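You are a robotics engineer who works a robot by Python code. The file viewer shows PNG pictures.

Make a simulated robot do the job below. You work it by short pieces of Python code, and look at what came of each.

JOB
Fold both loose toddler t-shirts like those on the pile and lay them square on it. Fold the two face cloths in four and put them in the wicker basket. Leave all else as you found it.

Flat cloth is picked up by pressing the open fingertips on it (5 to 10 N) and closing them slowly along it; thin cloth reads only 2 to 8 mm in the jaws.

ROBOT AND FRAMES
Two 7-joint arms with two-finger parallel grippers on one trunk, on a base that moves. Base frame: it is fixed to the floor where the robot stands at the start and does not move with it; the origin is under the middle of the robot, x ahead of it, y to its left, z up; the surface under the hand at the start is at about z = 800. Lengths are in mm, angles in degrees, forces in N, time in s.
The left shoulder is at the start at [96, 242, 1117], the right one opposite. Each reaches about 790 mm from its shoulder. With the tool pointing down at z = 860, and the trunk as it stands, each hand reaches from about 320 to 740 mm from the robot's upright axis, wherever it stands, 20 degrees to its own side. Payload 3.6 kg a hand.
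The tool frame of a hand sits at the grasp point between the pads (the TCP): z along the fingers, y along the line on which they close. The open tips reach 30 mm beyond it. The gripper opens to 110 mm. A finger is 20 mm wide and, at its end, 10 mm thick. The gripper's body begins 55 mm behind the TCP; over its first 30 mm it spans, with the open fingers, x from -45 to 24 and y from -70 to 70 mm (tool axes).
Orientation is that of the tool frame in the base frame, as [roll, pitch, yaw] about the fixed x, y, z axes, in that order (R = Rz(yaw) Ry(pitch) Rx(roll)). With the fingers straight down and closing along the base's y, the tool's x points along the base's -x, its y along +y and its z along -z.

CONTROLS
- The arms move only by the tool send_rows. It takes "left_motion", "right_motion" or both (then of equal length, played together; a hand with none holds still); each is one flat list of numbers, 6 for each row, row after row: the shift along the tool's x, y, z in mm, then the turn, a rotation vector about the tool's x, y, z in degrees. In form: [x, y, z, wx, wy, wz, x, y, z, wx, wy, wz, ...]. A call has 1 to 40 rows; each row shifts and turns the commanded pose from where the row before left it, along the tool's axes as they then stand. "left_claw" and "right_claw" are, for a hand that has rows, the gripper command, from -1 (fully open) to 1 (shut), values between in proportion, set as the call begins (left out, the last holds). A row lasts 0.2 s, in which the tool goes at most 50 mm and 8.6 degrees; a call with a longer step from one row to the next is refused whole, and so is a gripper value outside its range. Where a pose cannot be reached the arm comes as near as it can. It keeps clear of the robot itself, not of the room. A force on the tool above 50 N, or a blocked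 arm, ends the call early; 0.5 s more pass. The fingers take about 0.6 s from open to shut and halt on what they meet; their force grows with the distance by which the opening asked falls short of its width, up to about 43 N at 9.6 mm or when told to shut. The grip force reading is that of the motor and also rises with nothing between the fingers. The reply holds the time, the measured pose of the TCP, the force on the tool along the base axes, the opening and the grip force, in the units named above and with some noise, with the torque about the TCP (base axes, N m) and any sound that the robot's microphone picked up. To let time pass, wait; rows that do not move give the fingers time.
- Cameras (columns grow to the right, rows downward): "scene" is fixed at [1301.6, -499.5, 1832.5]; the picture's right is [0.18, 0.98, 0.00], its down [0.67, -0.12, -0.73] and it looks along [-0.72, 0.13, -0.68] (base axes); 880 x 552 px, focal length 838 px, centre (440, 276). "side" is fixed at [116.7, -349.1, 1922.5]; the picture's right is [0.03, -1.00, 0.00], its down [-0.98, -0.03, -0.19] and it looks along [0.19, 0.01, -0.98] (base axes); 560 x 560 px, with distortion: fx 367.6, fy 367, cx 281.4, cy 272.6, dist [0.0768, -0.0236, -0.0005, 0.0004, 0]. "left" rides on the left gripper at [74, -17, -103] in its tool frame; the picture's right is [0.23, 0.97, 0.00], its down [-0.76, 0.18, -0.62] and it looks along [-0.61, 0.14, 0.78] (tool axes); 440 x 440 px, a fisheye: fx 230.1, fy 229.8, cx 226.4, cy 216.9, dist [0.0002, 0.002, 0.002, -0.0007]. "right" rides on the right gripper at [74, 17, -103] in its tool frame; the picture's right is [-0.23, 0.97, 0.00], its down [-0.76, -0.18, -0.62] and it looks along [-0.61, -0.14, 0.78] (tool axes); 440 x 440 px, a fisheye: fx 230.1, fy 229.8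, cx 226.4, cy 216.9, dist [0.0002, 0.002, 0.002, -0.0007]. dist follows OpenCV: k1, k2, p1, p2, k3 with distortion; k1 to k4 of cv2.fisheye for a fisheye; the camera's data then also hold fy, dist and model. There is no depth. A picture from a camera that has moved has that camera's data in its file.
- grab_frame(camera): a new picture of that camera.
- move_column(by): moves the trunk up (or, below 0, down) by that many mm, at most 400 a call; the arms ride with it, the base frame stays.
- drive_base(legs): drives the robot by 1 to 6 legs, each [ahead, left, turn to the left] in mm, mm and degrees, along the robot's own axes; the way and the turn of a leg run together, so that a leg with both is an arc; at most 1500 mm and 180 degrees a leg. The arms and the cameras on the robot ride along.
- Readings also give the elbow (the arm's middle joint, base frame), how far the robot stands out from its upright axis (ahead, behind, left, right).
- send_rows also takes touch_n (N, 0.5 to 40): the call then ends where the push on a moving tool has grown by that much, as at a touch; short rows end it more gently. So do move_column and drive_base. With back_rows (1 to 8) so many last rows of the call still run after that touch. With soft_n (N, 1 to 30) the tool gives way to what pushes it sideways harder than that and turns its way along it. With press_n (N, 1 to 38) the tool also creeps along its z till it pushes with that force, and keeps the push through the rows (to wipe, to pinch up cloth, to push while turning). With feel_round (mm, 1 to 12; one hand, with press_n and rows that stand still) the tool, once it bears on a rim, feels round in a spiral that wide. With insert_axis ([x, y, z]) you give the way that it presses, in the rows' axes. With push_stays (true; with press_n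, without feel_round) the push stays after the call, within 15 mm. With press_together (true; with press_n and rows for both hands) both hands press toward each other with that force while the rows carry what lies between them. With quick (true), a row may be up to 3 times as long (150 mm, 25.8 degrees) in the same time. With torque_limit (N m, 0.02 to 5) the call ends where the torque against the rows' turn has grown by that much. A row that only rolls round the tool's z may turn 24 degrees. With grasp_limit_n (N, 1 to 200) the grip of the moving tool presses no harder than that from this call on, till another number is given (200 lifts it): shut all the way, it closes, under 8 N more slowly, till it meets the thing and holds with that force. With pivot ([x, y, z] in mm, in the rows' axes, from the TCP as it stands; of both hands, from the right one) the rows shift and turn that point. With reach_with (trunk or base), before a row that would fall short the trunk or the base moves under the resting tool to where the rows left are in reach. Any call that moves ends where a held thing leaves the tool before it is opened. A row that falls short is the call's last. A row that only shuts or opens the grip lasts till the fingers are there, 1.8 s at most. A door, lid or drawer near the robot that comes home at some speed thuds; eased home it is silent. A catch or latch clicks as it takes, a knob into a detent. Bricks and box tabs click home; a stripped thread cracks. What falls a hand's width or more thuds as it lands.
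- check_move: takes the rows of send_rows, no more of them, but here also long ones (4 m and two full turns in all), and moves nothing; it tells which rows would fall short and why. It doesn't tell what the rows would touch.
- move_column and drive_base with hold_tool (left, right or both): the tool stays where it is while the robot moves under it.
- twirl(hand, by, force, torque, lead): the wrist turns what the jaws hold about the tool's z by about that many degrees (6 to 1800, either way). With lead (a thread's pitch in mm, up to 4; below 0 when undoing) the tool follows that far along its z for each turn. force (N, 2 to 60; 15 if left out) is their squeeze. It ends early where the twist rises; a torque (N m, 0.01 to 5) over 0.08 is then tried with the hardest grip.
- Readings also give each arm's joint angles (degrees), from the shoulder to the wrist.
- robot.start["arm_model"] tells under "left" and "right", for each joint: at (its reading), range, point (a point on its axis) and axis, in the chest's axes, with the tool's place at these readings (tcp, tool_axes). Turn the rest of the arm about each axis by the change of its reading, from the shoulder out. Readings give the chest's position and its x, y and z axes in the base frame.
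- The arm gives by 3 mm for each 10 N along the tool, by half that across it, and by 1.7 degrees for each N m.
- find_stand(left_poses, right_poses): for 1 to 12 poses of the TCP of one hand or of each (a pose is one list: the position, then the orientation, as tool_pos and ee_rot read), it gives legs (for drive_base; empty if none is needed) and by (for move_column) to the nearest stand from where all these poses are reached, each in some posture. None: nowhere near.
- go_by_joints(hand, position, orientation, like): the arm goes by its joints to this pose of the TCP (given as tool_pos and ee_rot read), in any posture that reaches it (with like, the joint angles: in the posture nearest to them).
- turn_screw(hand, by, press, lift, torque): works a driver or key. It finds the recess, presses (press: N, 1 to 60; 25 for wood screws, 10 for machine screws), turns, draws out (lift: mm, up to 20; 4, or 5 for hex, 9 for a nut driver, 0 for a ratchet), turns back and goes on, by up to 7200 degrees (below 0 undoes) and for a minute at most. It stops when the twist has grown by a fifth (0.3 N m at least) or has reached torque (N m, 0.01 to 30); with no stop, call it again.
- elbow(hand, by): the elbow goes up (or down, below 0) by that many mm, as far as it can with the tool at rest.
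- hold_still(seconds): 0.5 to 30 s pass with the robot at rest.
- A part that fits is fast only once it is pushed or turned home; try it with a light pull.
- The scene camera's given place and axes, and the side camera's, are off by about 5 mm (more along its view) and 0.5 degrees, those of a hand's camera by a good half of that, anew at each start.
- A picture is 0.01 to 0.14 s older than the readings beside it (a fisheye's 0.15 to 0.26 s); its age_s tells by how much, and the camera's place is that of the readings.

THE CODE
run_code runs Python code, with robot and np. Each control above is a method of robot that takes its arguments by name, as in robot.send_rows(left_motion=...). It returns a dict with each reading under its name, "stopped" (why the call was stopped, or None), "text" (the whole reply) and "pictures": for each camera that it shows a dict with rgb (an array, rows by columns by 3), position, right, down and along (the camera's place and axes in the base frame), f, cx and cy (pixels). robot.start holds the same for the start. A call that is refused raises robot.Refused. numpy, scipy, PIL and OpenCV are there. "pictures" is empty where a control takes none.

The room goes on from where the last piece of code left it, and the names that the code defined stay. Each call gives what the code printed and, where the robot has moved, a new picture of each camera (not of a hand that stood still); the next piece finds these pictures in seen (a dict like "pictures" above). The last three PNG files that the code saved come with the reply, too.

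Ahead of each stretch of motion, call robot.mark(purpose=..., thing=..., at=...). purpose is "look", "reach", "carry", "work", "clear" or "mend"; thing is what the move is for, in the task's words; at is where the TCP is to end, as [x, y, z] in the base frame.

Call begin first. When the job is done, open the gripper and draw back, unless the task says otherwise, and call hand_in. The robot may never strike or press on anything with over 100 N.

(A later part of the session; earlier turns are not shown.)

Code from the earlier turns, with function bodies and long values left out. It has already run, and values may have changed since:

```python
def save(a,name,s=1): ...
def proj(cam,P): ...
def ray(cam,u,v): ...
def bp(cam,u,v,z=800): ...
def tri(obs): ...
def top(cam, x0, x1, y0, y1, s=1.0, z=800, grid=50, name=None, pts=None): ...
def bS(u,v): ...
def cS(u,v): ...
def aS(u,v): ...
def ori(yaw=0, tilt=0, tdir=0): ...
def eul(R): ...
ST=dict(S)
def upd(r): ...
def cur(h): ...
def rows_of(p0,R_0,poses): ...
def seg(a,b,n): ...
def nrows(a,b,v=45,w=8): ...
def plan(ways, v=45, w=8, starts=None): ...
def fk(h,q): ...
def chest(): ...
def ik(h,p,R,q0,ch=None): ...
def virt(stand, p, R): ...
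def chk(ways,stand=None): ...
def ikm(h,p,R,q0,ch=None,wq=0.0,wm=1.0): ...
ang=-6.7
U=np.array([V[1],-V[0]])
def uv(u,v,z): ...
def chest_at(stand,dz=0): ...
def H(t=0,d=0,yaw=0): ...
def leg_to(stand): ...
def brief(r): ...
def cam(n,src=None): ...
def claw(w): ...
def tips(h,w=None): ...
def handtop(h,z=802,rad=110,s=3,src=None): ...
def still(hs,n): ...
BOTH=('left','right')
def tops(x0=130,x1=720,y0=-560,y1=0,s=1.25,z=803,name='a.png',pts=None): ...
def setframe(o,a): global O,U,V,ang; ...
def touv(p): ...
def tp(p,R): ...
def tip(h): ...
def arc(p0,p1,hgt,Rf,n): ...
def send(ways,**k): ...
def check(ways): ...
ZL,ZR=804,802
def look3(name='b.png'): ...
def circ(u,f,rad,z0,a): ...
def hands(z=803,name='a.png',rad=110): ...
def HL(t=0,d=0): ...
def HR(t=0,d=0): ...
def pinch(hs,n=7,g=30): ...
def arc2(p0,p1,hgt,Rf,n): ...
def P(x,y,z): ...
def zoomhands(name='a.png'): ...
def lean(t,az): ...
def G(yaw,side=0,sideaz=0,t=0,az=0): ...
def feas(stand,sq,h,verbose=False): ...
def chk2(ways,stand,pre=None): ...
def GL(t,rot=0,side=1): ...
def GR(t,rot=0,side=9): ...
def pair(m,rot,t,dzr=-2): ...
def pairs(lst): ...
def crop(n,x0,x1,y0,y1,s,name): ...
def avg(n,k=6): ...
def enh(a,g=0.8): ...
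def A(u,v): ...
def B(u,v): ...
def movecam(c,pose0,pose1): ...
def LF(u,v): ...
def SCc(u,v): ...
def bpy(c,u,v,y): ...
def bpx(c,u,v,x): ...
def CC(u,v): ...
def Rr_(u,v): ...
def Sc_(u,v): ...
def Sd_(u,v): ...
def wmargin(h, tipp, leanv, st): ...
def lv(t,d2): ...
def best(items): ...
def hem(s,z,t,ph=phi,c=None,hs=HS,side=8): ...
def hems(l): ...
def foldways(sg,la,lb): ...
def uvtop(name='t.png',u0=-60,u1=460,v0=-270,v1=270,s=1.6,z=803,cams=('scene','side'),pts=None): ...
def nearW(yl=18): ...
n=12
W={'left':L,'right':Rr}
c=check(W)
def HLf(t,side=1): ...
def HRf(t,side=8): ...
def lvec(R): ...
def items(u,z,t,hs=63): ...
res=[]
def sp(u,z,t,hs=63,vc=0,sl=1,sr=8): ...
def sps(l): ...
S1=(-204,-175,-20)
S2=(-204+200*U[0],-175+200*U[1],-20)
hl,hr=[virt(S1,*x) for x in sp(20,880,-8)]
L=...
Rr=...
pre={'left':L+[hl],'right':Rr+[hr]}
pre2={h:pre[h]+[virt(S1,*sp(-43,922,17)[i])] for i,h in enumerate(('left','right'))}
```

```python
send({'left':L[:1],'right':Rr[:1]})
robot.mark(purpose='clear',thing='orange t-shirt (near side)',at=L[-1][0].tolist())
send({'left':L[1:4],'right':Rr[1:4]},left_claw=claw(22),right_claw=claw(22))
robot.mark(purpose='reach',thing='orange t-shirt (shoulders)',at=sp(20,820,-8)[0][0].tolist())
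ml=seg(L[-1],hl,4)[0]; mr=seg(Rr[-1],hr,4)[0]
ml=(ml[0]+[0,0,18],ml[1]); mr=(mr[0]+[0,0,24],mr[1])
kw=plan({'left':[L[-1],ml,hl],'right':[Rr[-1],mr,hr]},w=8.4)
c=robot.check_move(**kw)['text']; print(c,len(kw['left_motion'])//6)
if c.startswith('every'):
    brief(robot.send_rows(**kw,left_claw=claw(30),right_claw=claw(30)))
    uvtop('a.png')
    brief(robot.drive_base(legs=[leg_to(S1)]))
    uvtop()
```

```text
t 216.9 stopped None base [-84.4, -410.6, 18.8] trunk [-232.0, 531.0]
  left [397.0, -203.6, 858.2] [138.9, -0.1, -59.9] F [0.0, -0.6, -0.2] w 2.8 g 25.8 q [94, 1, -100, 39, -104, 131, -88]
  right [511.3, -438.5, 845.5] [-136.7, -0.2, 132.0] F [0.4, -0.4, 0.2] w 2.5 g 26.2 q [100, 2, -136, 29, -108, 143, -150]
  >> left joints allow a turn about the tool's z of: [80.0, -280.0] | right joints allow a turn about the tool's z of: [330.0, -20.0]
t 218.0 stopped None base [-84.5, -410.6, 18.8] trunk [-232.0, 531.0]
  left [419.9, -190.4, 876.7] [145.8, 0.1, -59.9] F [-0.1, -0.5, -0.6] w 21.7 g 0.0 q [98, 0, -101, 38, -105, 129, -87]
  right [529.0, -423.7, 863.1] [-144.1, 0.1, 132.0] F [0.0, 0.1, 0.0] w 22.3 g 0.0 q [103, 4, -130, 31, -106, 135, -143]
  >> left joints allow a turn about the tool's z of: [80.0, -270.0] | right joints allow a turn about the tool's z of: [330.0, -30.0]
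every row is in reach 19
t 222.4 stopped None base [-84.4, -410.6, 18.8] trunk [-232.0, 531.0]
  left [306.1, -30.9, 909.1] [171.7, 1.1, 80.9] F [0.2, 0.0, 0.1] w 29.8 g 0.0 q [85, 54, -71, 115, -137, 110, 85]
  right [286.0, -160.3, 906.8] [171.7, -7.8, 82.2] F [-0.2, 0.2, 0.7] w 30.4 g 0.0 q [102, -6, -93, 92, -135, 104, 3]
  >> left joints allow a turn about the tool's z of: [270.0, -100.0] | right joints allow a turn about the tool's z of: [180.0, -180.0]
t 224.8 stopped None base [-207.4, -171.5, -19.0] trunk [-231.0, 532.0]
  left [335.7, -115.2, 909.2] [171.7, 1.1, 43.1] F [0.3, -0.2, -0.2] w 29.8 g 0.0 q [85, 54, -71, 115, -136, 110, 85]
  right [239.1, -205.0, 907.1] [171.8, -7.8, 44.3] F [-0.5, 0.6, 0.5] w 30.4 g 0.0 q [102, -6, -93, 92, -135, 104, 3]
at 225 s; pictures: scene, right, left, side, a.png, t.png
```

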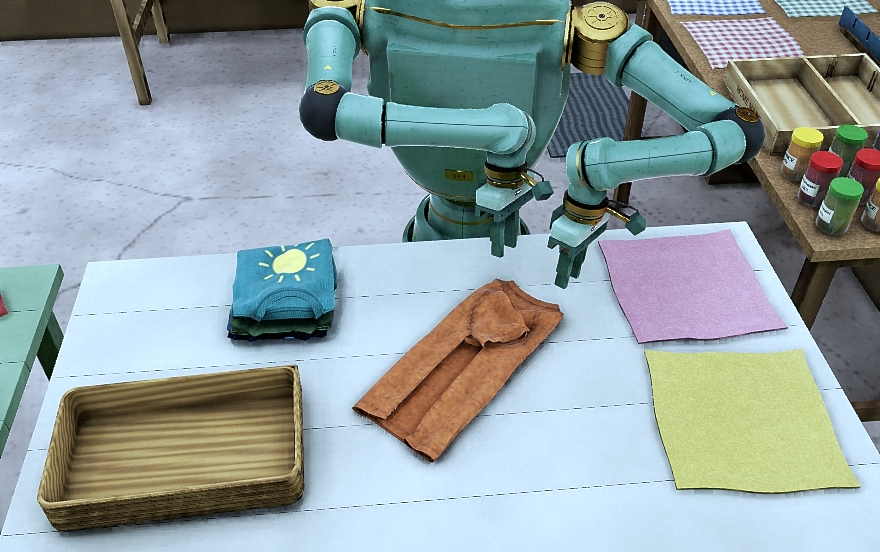

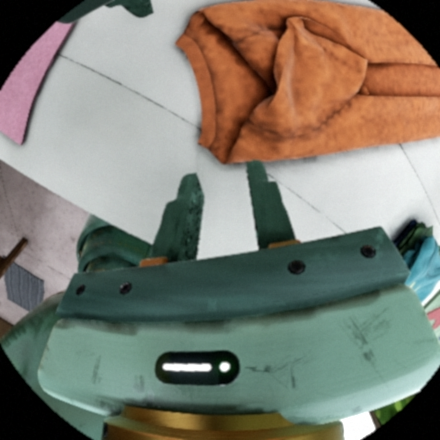

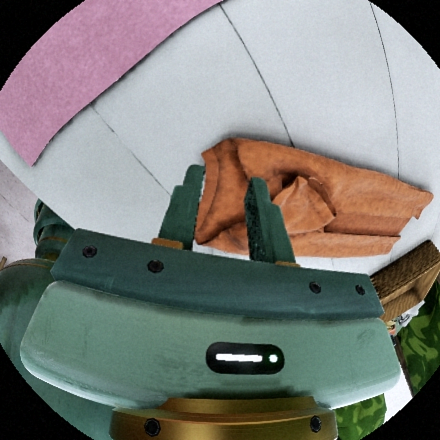

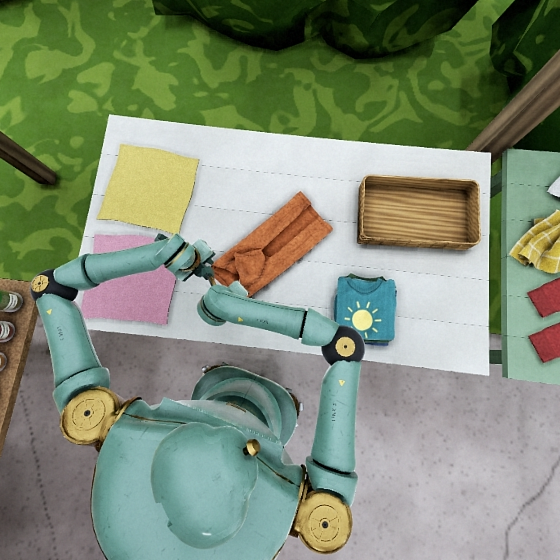

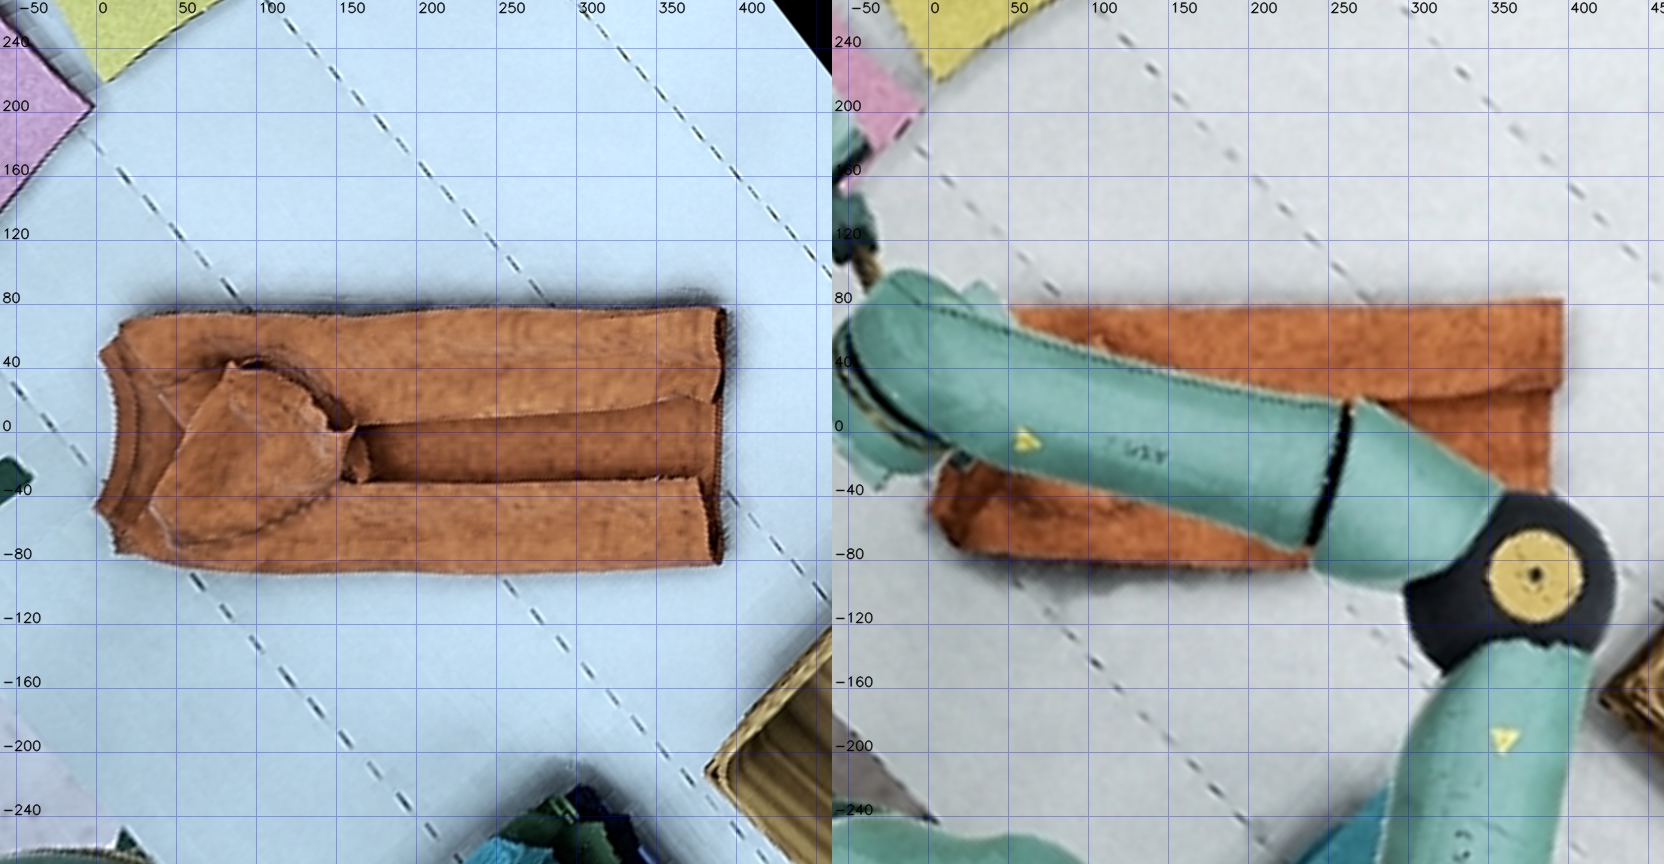

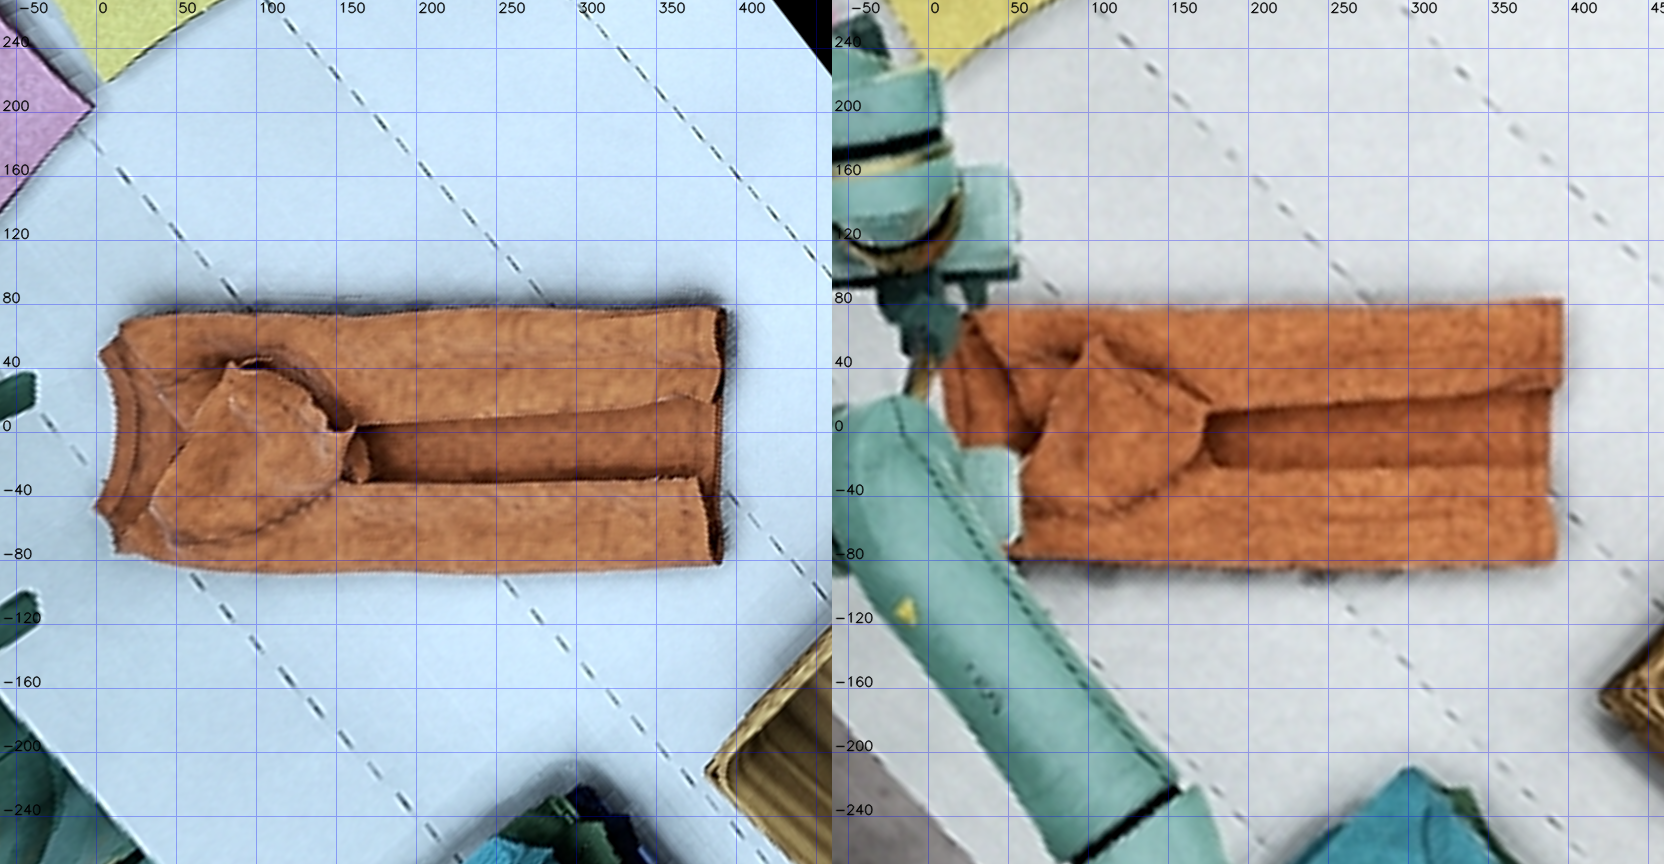

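```python
for hs,sl,sr in [(63,1,6),(63,3,3),(63,2,2),(63,1,3),(63,0,0),(64,3,4)]:
    print(hs,sl,sr,check(sps([(18,820,-8,hs,0,sl,sr),(18,804,-8,hs,0,sl,sr),(-10,860,0,hs,0,sl,sr),(-43,922,17,hs,0,sl,sr)]))[:330])
uvtop('t.png',-40,120,-110,110,4,806,cams=('right','left'))
```

```text
63 1 6 every row is in reach
63 3 3 every row is in reach
63 2 2 every row is in reach
63 1 3 every row is in reach
63 0 0 every row is in reach
64 3 4 every row is in reach
at 225 s; pictures: scene, side, t.png
```

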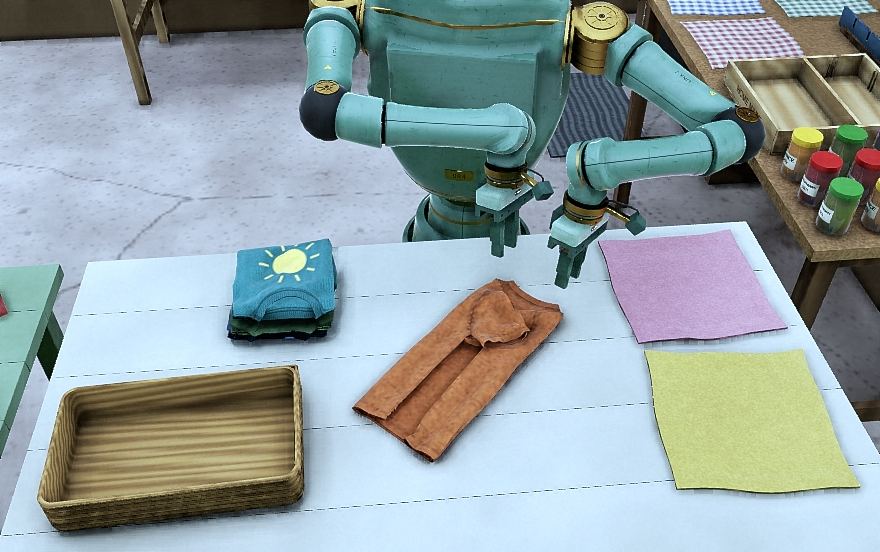

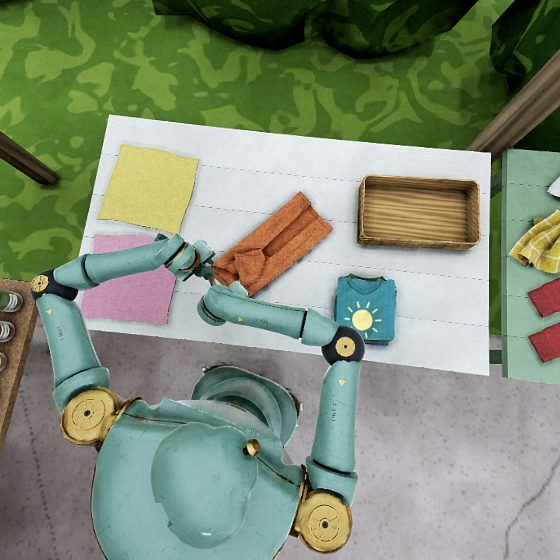

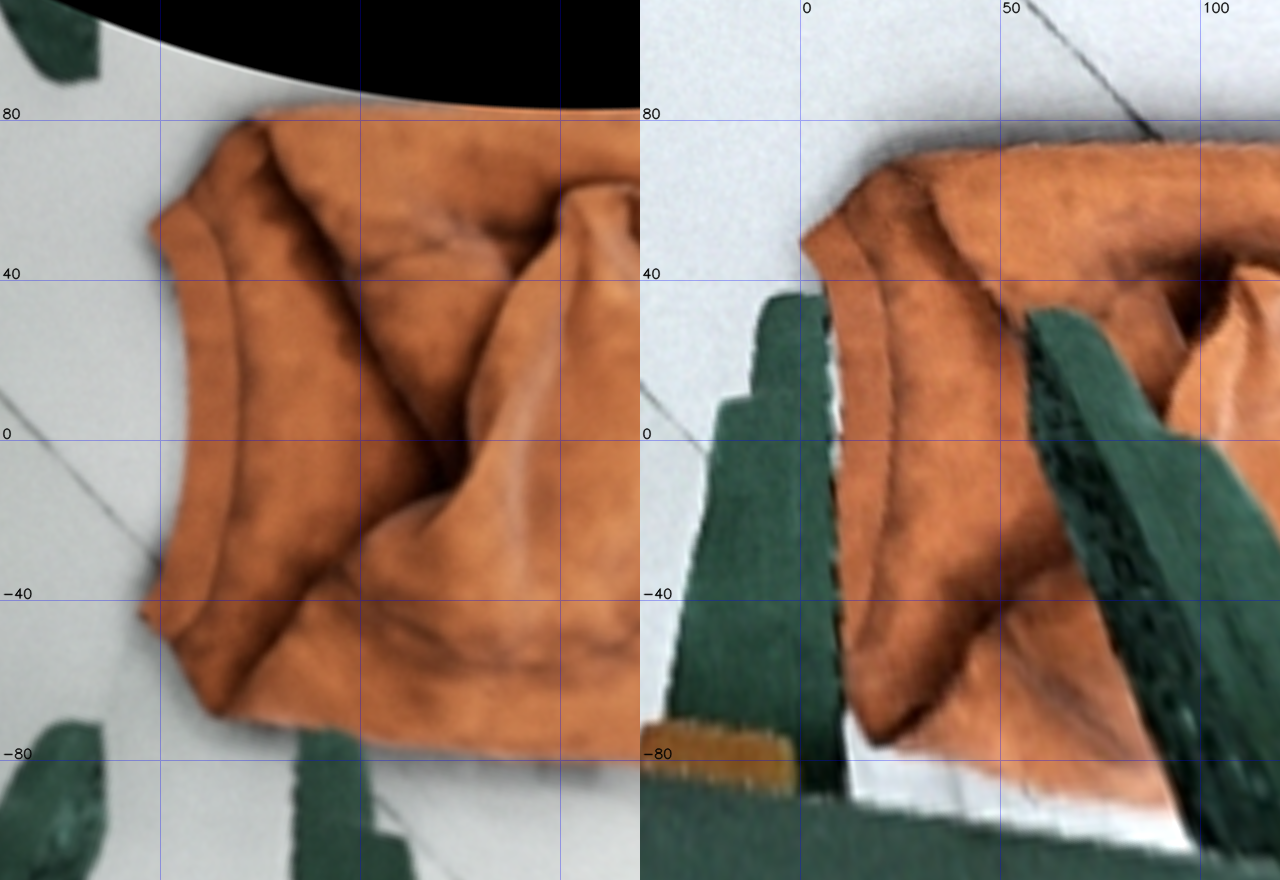

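```python
a=tp(uv(19,61,ZL+19),HLf(-8,3)); b=tp(uv(15,-62,ZR+19),HRf(-8,5))
brief(robot.send_rows(**plan({'left':[a],'right':[b]},v=30),left_claw=claw(32),right_claw=claw(32)))
zoomhands(); hands(806,'b.png',60); crop('scene',440,680,150,340,4,'c.png')
```

```text
t 225.8 stopped None base [-207.4, -171.5, -19.0] trunk [-231.0, 532.0]
  left [337.7, -123.1, 852.7] [172.1, 2.8, 41.6] F [-0.7, -0.2, -0.2] w 32.9 g 0.0 q [78, 52, -72, 111, -138, 102, 86]
  right [240.9, -206.5, 850.4] [172.1, -4.9, 43.0] F [-0.1, 0.5, 0.6] w 30.4 g 0.1 q [96, -7, -98, 88, -136, 100, 4]
  >> left joints allow a turn about the tool's z of: [270.0, -100.0] | right joints allow a turn about the tool's z of: [180.0, -190.0]
at 226 s; pictures: scene, right, left, side, a.png, b.png, c.png
```

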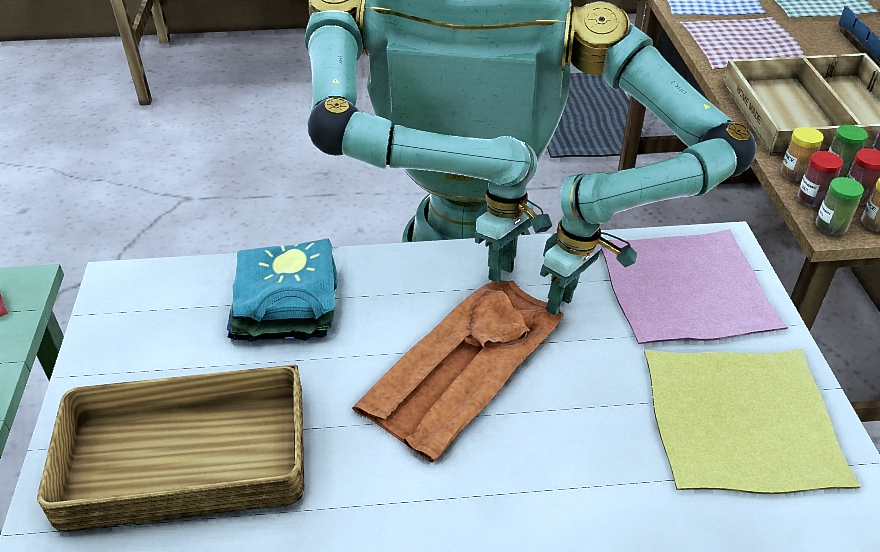

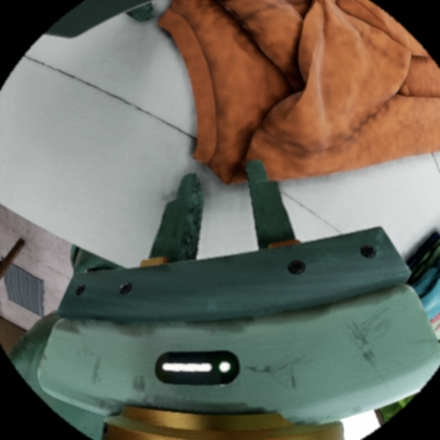

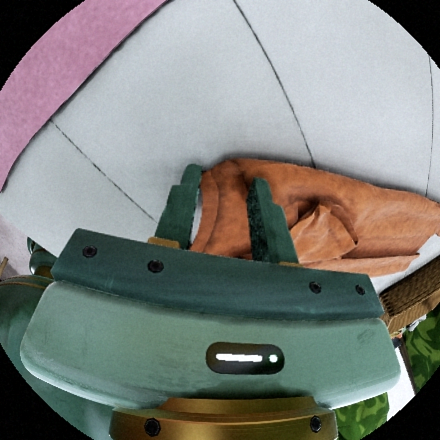

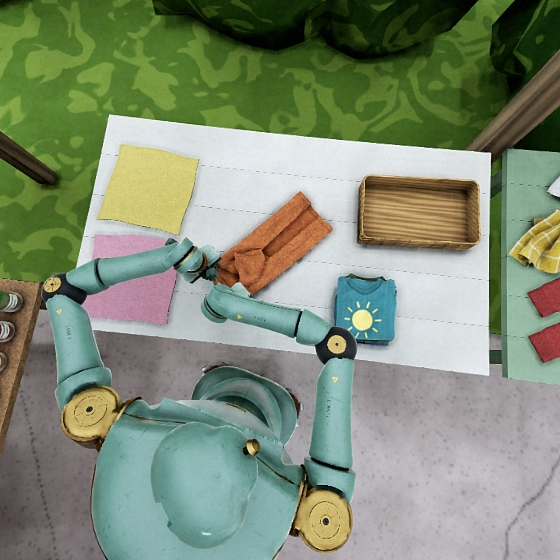

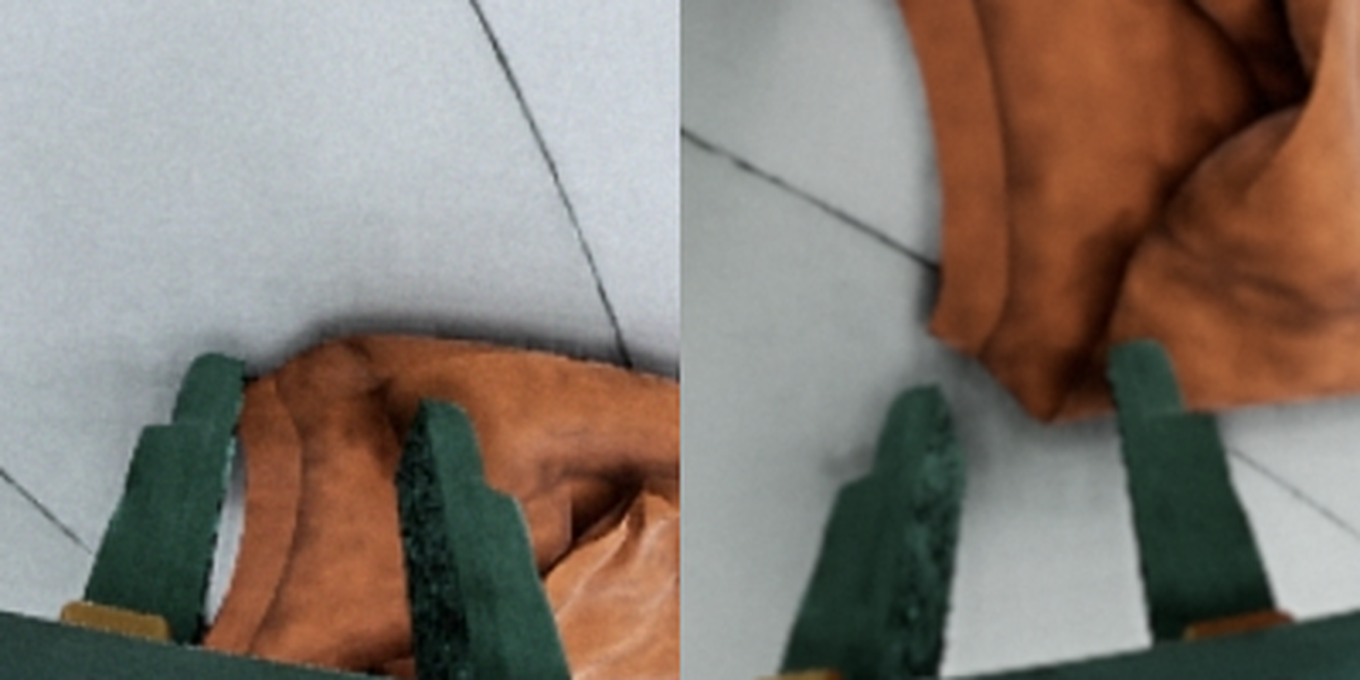

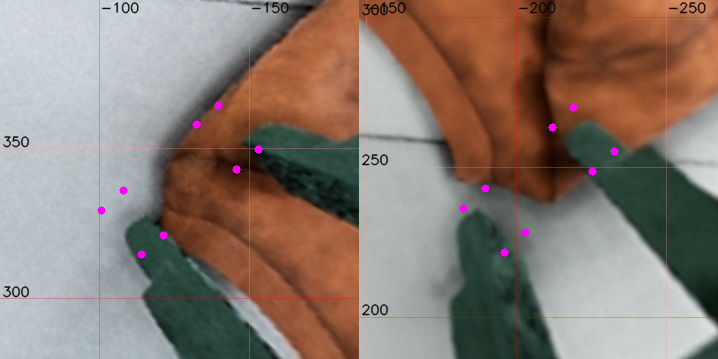

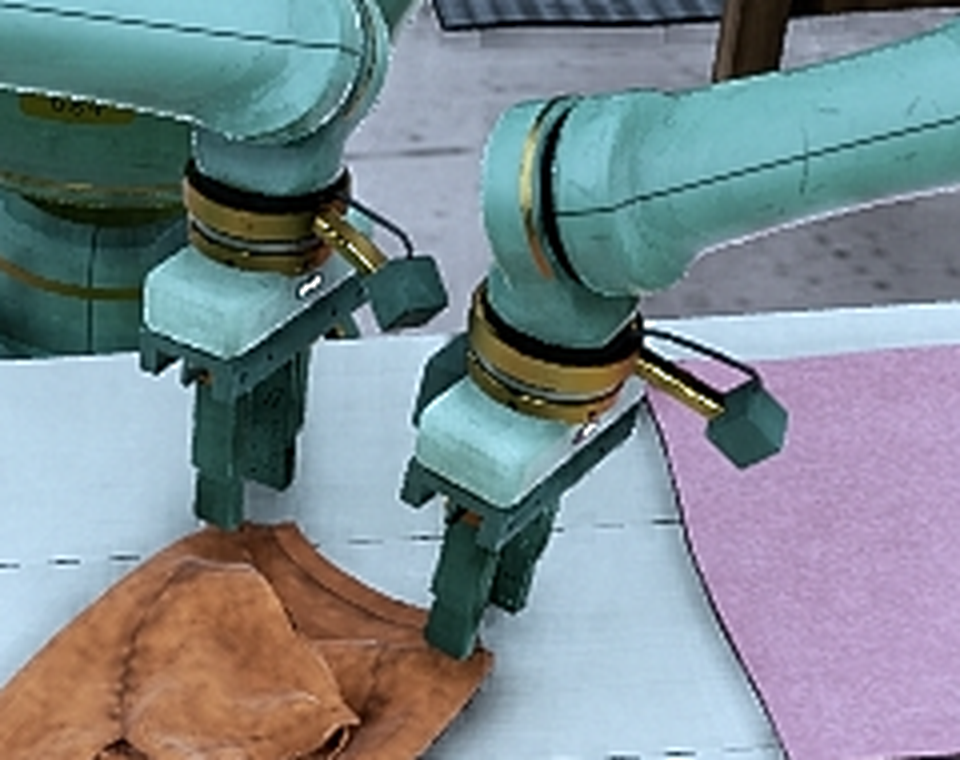

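```python
send({'left':[tp(uv(17.5,61,ZL+4),HLf(-8,3))],'right':[tp(uv(15,-61,ZR+4),HRf(-8,5))]})
pinch(BOTH)
zoomhands(); uvtop()
print(touv(tip('left')),tip('left')[2],touv(tip('right')),tip('right')[2])
```

```text
t 226.9 stopped None base [-207.4, -171.5, -19.0] trunk [-231.0, 532.0]
  left [337.6, -123.4, 837.5] [171.8, 3.4, 41.8] F [-0.2, 0.0, 0.3] w 31.9 g 0.2 q [75, 52, -72, 110, -138, 100, 86]
  right [242.3, -205.7, 835.9] [172.1, -4.9, 43.0] F [0.2, 0.6, 0.6] w 30.4 g 0.0 q [95, -8, -99, 86, -137, 99, 4]
  >> left joints allow a turn about the tool's z of: [270.0, -100.0] | right joints allow a turn about the tool's z of: [180.0, -190.0]
t 227.5 stopped None base [-207.4, -171.5, -19.0] trunk [-231.0, 532.0]
  left [337.2, -123.3, 837.0] [171.9, 3.2, 41.8] F [-0.2, 2.7, 8.3] w 31.9 g 0.6 q [75, 52, -72, 110, -138, 100, 86]
  right [242.9, -205.4, 834.3] [172.0, -5.0, 43.1] F [0.4, -0.9, 6.5] w 30.1 g 0.0 q [94, -8, -99, 86, -137, 98, 4]
  >> left joints allow a turn about the tool's z of: [270.0, -100.0] | right joints allow a turn about the tool's z of: [180.0, -190.0]
t 233.5 stopped None base [-207.4, -171.5, -19.0] trunk [-231.0, 532.0]
  left [337.1, -124.4, 836.3] [171.5, 2.9, 41.7] F [-0.4, 0.7, 6.7] w 0.0 g 9.1 q [75, 52, -72, 111, -139, 100, 86]
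  right [243.5, -205.4, 833.4] [171.7, -5.1, 43.0] F [0.2, -0.8, 6.9] w 1.9 g 25.8 q [94, -8, -99, 86, -137, 98, 5]
  >> left joints allow a turn about the tool's z of: [270.0, -100.0] | right joints allow a turn about the tool's z of: [180.0, -190.0]
(np.float64(18.82014371759344), np.float64(60.00801802006546)) 806.6675213809467 (np.float64(15.824674064145812), np.float64(-59.5017999861026)) 803.8317503641293
at 234 s; pictures: scene, right, left, side, a.png, t.png
```

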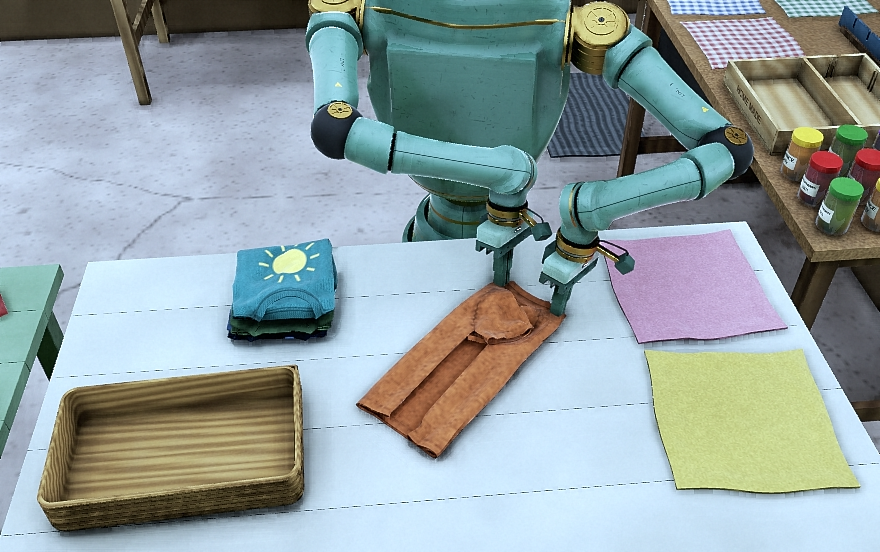

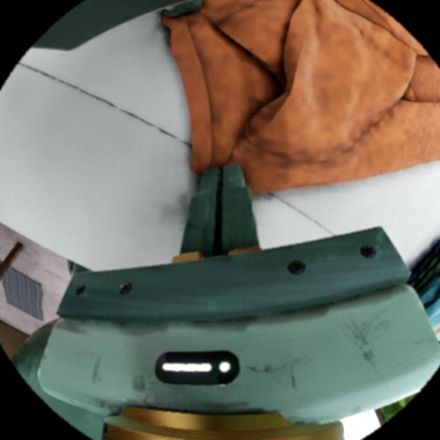

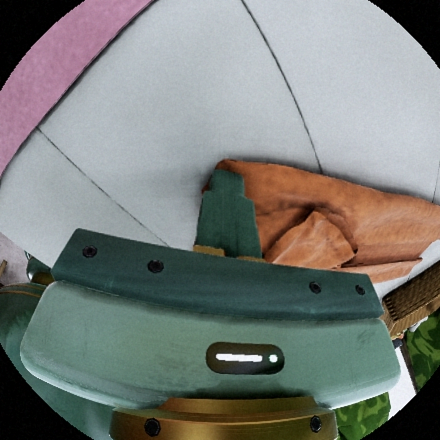

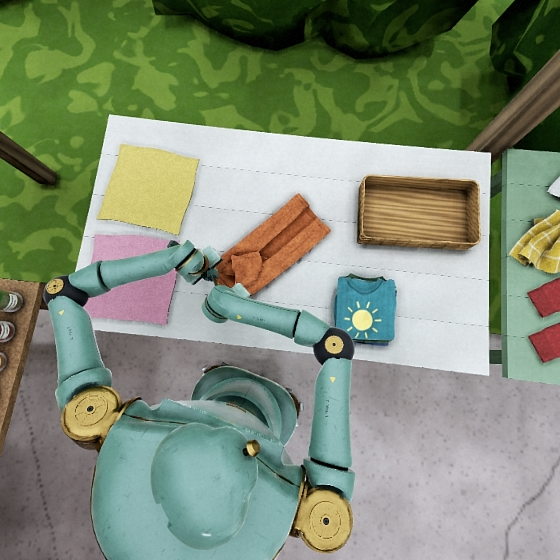

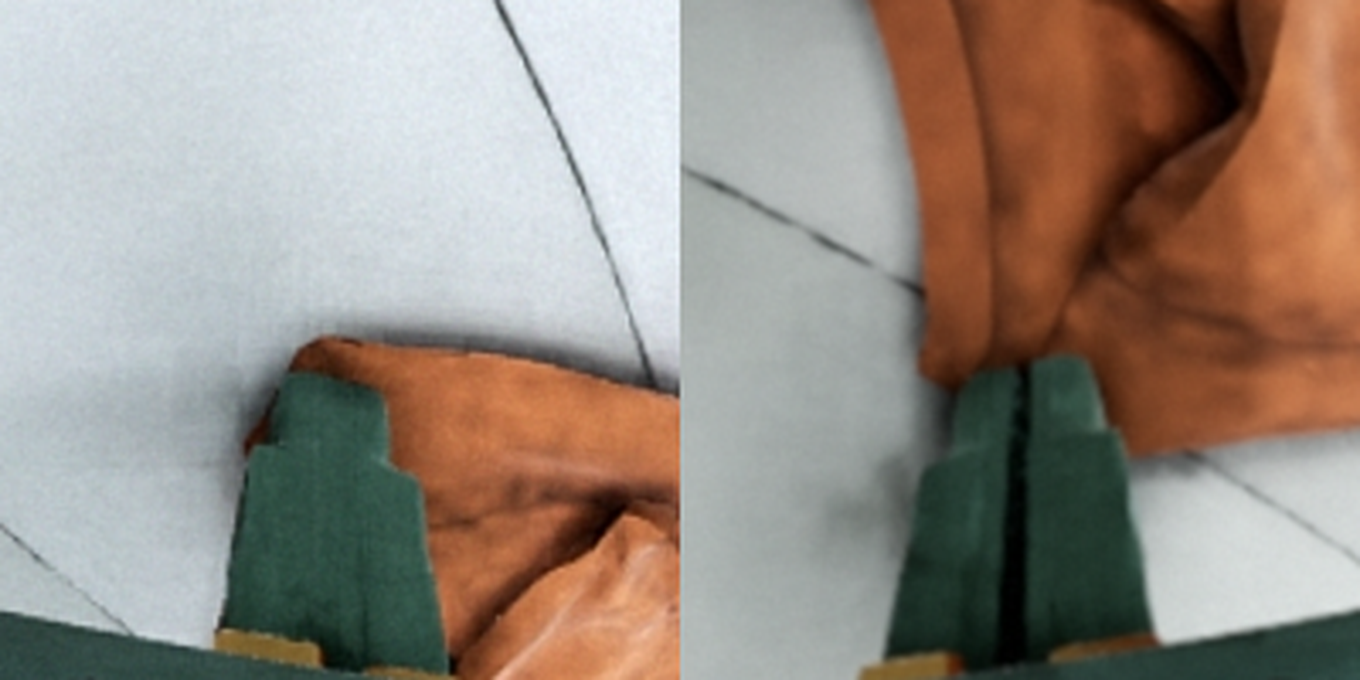

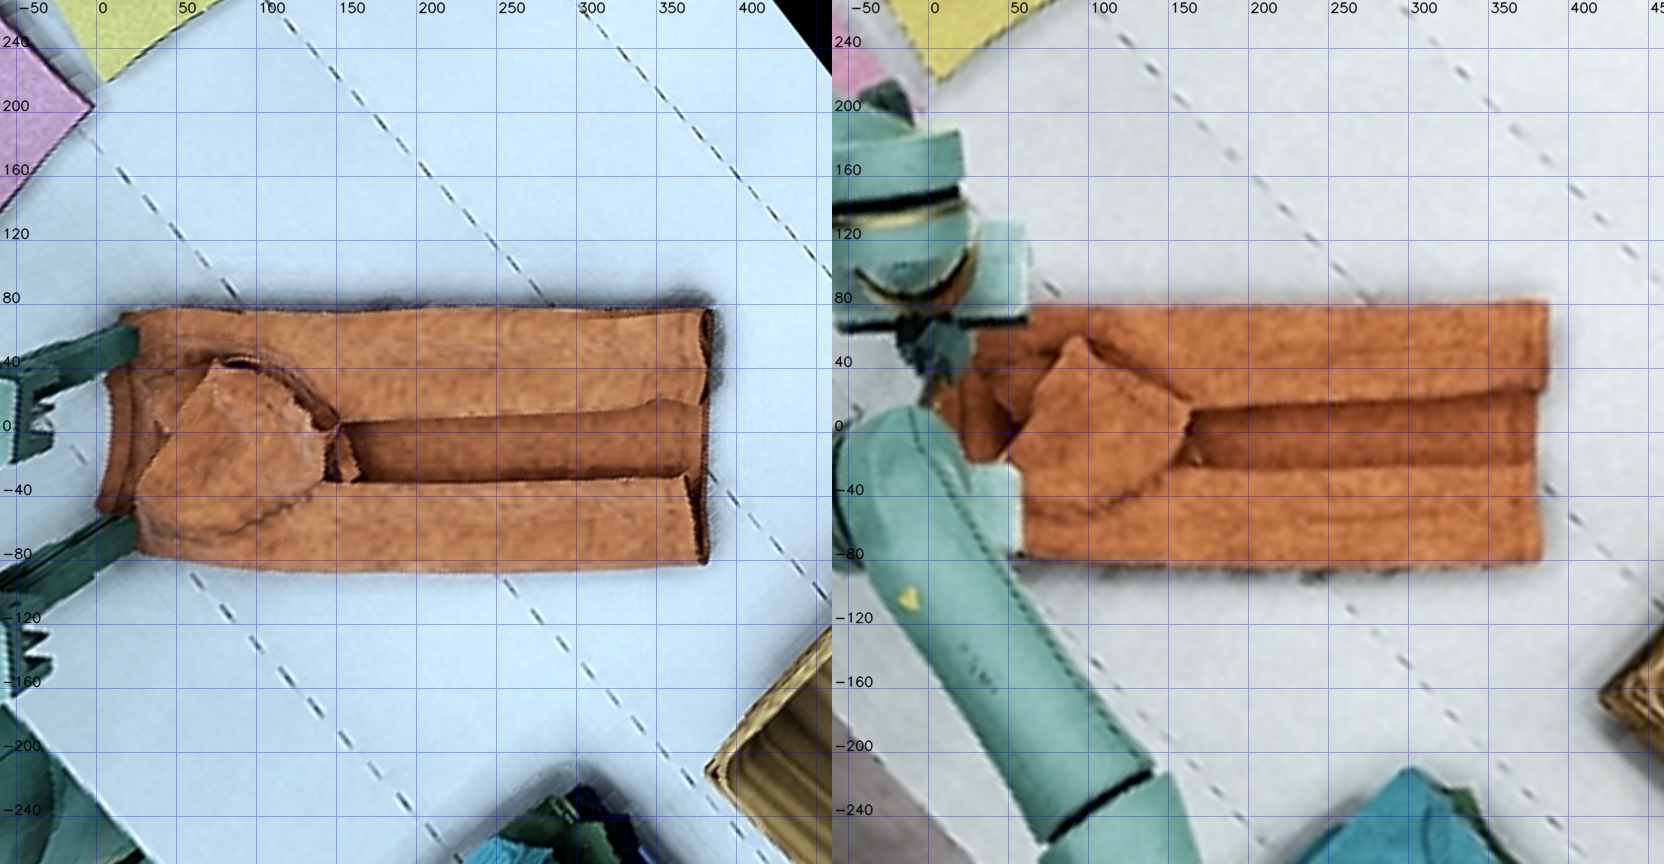

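```python
robot.mark(purpose='mend',thing='orange t-shirt (far shoulder, missed pinch)',at=tp(uv(9,58,806),HLf(-5,2))[0].tolist())
def HLy(t,side,yaw): return G(180+ang+yaw,side,ang+yaw,t,ang-90+yaw)
send({'left':[tp(uv(17,60,817),HLy(-7,3,-2))]})
send({'left':[tp(uv(13,60,819),HLy(-6,3,-6)),tp(uv(10,59,818),HLy(-5,3,-10))]},left_claw=claw(27))
uvtop('t.png',-50,70,0,120,6,806,cams=('left',),pts=tips('left')); zoomhands(); crop('scene',440,680,150,340,4,'c.png')
```

```text
t 234.3 stopped None base [-207.4, -171.5, -19.0] trunk [-231.0, 532.0]
  left [336.5, -123.7, 843.8] [173.2, 3.3, 40.2] F [0.0, -0.1, -0.3] w 0.0 g 8.9 q [77, 52, -73, 110, -138, 102, 84]
  right [243.7, -205.4, 833.4] [171.7, -5.0, 42.9] F [-0.4, -0.3, 6.7] w 1.9 g 26.3 q [94, -8, -99, 86, -137, 98, 5]
  >> left joints allow a turn about the tool's z of: [270.0, -110.0]
t 235.1 stopped None base [-207.4, -171.5, -19.0] trunk [-231.0, 532.0]
  left [332.6, -119.1, 847.7] [175.0, 3.2, 32.0] F [0.2, -0.2, -0.7] w 27.0 g 0.0 q [79, 52, -75, 110, -135, 104, 74]
  right [243.6, -205.2, 833.4] [171.7, -5.1, 43.0] F [-1.4, -0.8, 6.8] w 1.9 g 25.7 q [94, -8, -99, 86, -137, 98, 5]
  >> left joints allow a turn about the tool's z of: [260.0, -120.0]
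at 235 s; pictures: scene, left, side, t.png, a.png, c.png
```

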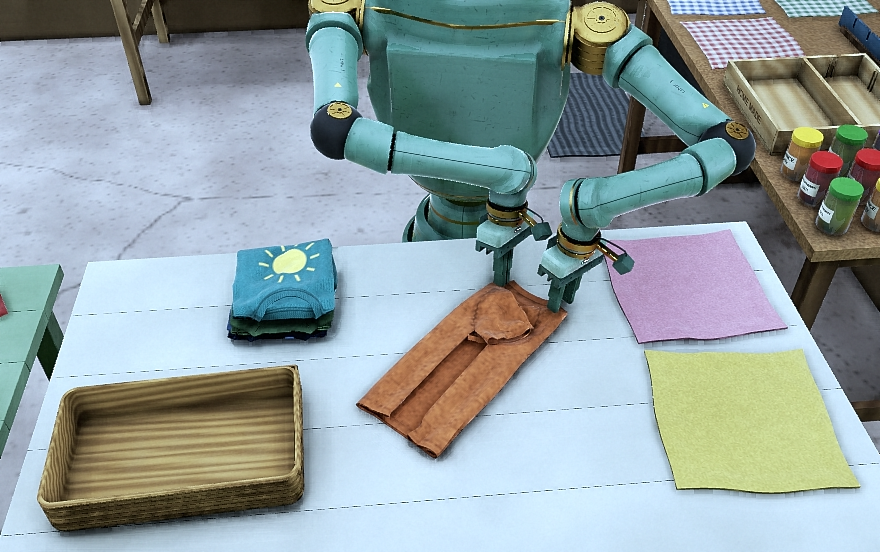

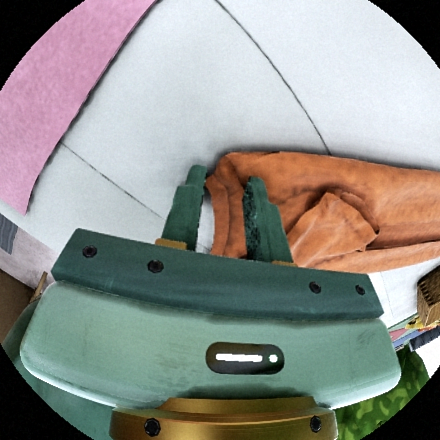

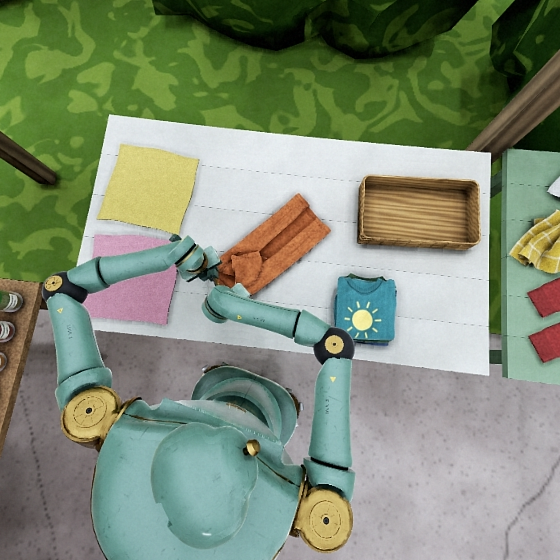

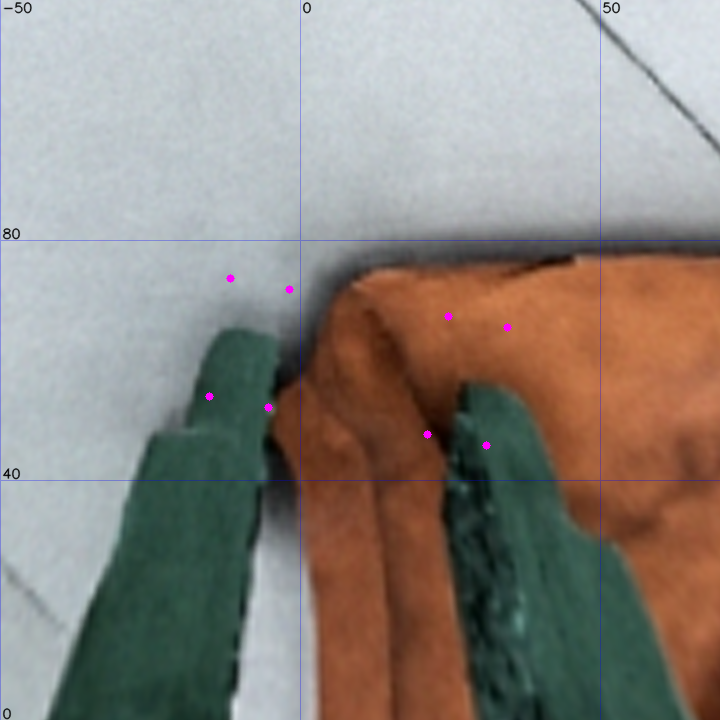

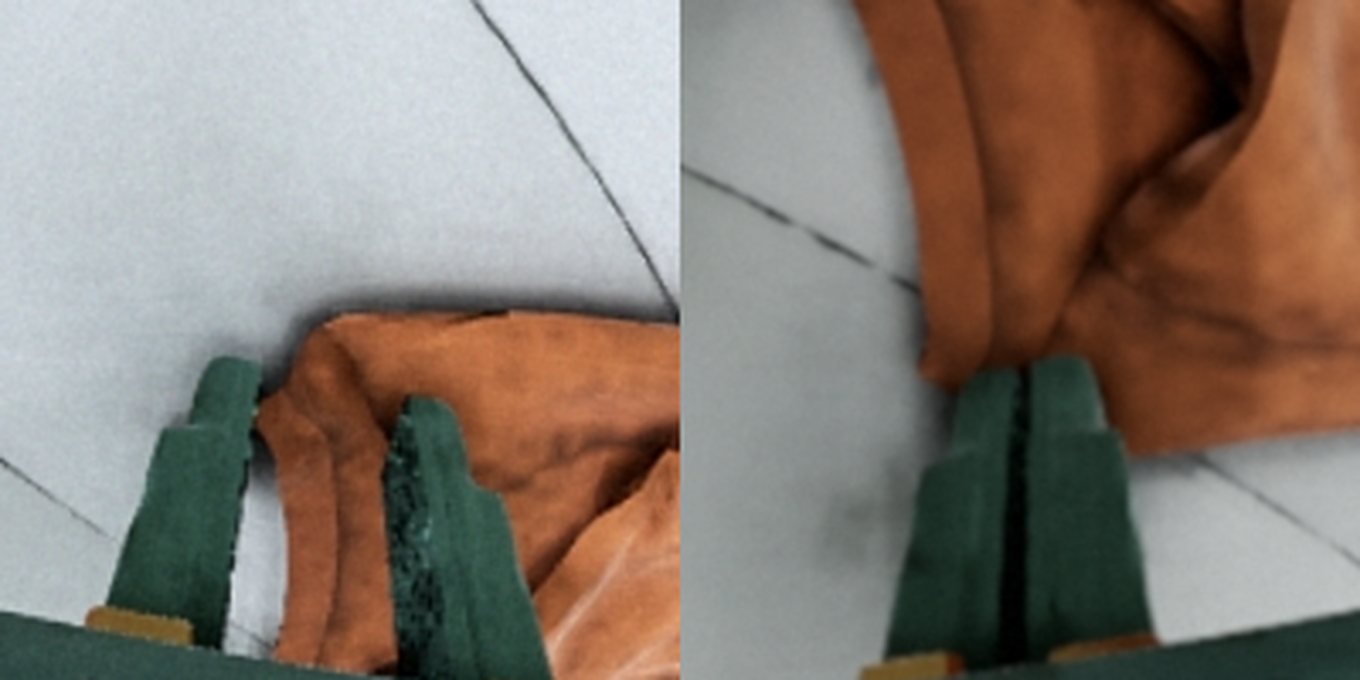

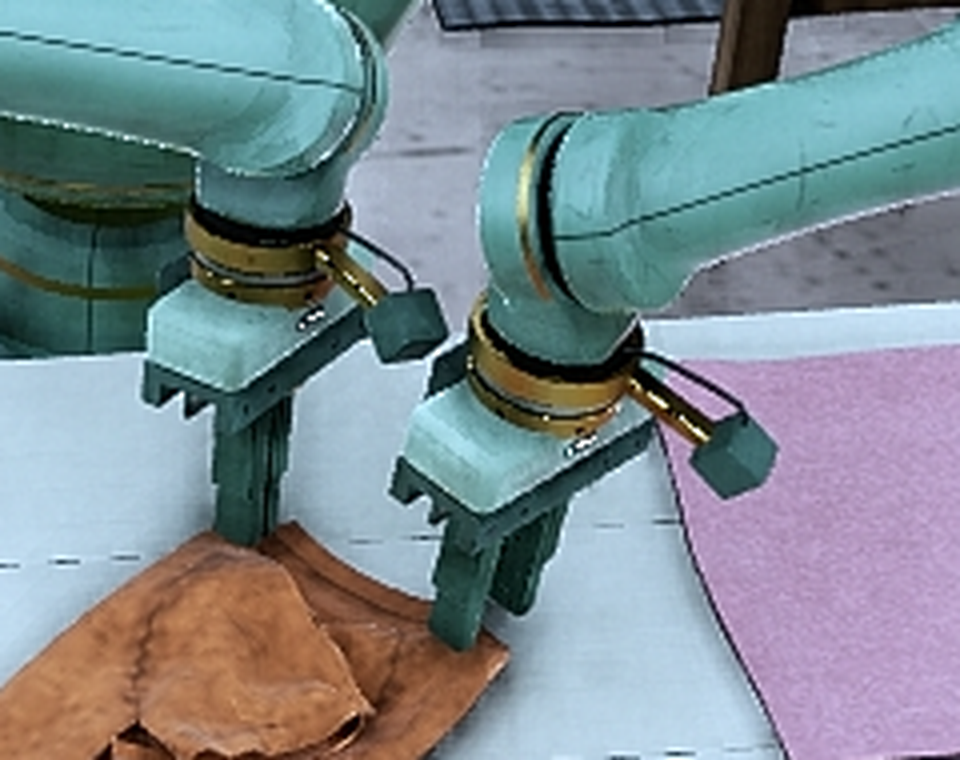

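```python
tr=tip('right')
send({'left':[tp(uv(8.5,61,812),HLy(-6.5,1.5,-13)),tp(uv(8.5,61,806.5),HLy(-6.5,0.5,-14))],'right':[tp(tr+[0,0,1],HRf(-8,7)),tp(tr+[0,0,1.5],HRf(-8,9))]})
brief(robot.send_rows(**still(['left'],2),press_n=8))
uvtop('t.png',-50,70,0,120,6,806,cams=('left',),pts=tips('left')); zoomhands()
print(touv(tip('left')),tip('left')[2])
```

```text
t 235.9 stopped None base [-207.4, -171.5, -19.0] trunk [-231.0, 532.0]
  left [331.5, -117.5, 836.5] [173.3, 0.3, 27.9] F [0.5, -0.1, 0.5] w 27.0 g 0.1 q [78, 52, -76, 112, -138, 101, 73]
  right [241.9, -207.0, 833.8] [172.0, -8.6, 43.3] F [-0.9, 0.1, 7.4] w 1.9 g 26.0 q [94, -5, -98, 90, -140, 96, 7]
  >> left joints allow a turn about the tool's z of: [260.0, -120.0] | right joints allow a turn about the tool's z of: [180.0, -190.0]
t 236.5 stopped None base [-207.5, -171.5, -19.0] trunk [-231.0, 532.0]
  left [331.5, -117.7, 835.7] [173.3, 0.2, 28.0] F [-0.4, 0.0, 7.4] w 27.0 g 0.4 q [78, 52, -76, 111, -138, 101, 73]
  right [241.7, -207.2, 833.9] [172.0, -8.7, 43.3] F [0.1, 1.1, 6.2] w 1.9 g 26.0 q [94, -5, -98, 90, -140, 96, 7]
  >> left joints allow a turn about the tool's z of: [260.0, -120.0]
(np.float64(9.04176774453406), np.float64(60.9403632384243)) 805.9050620359095
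at 237 s; pictures: scene, right, left, side, t.png, a.png
```

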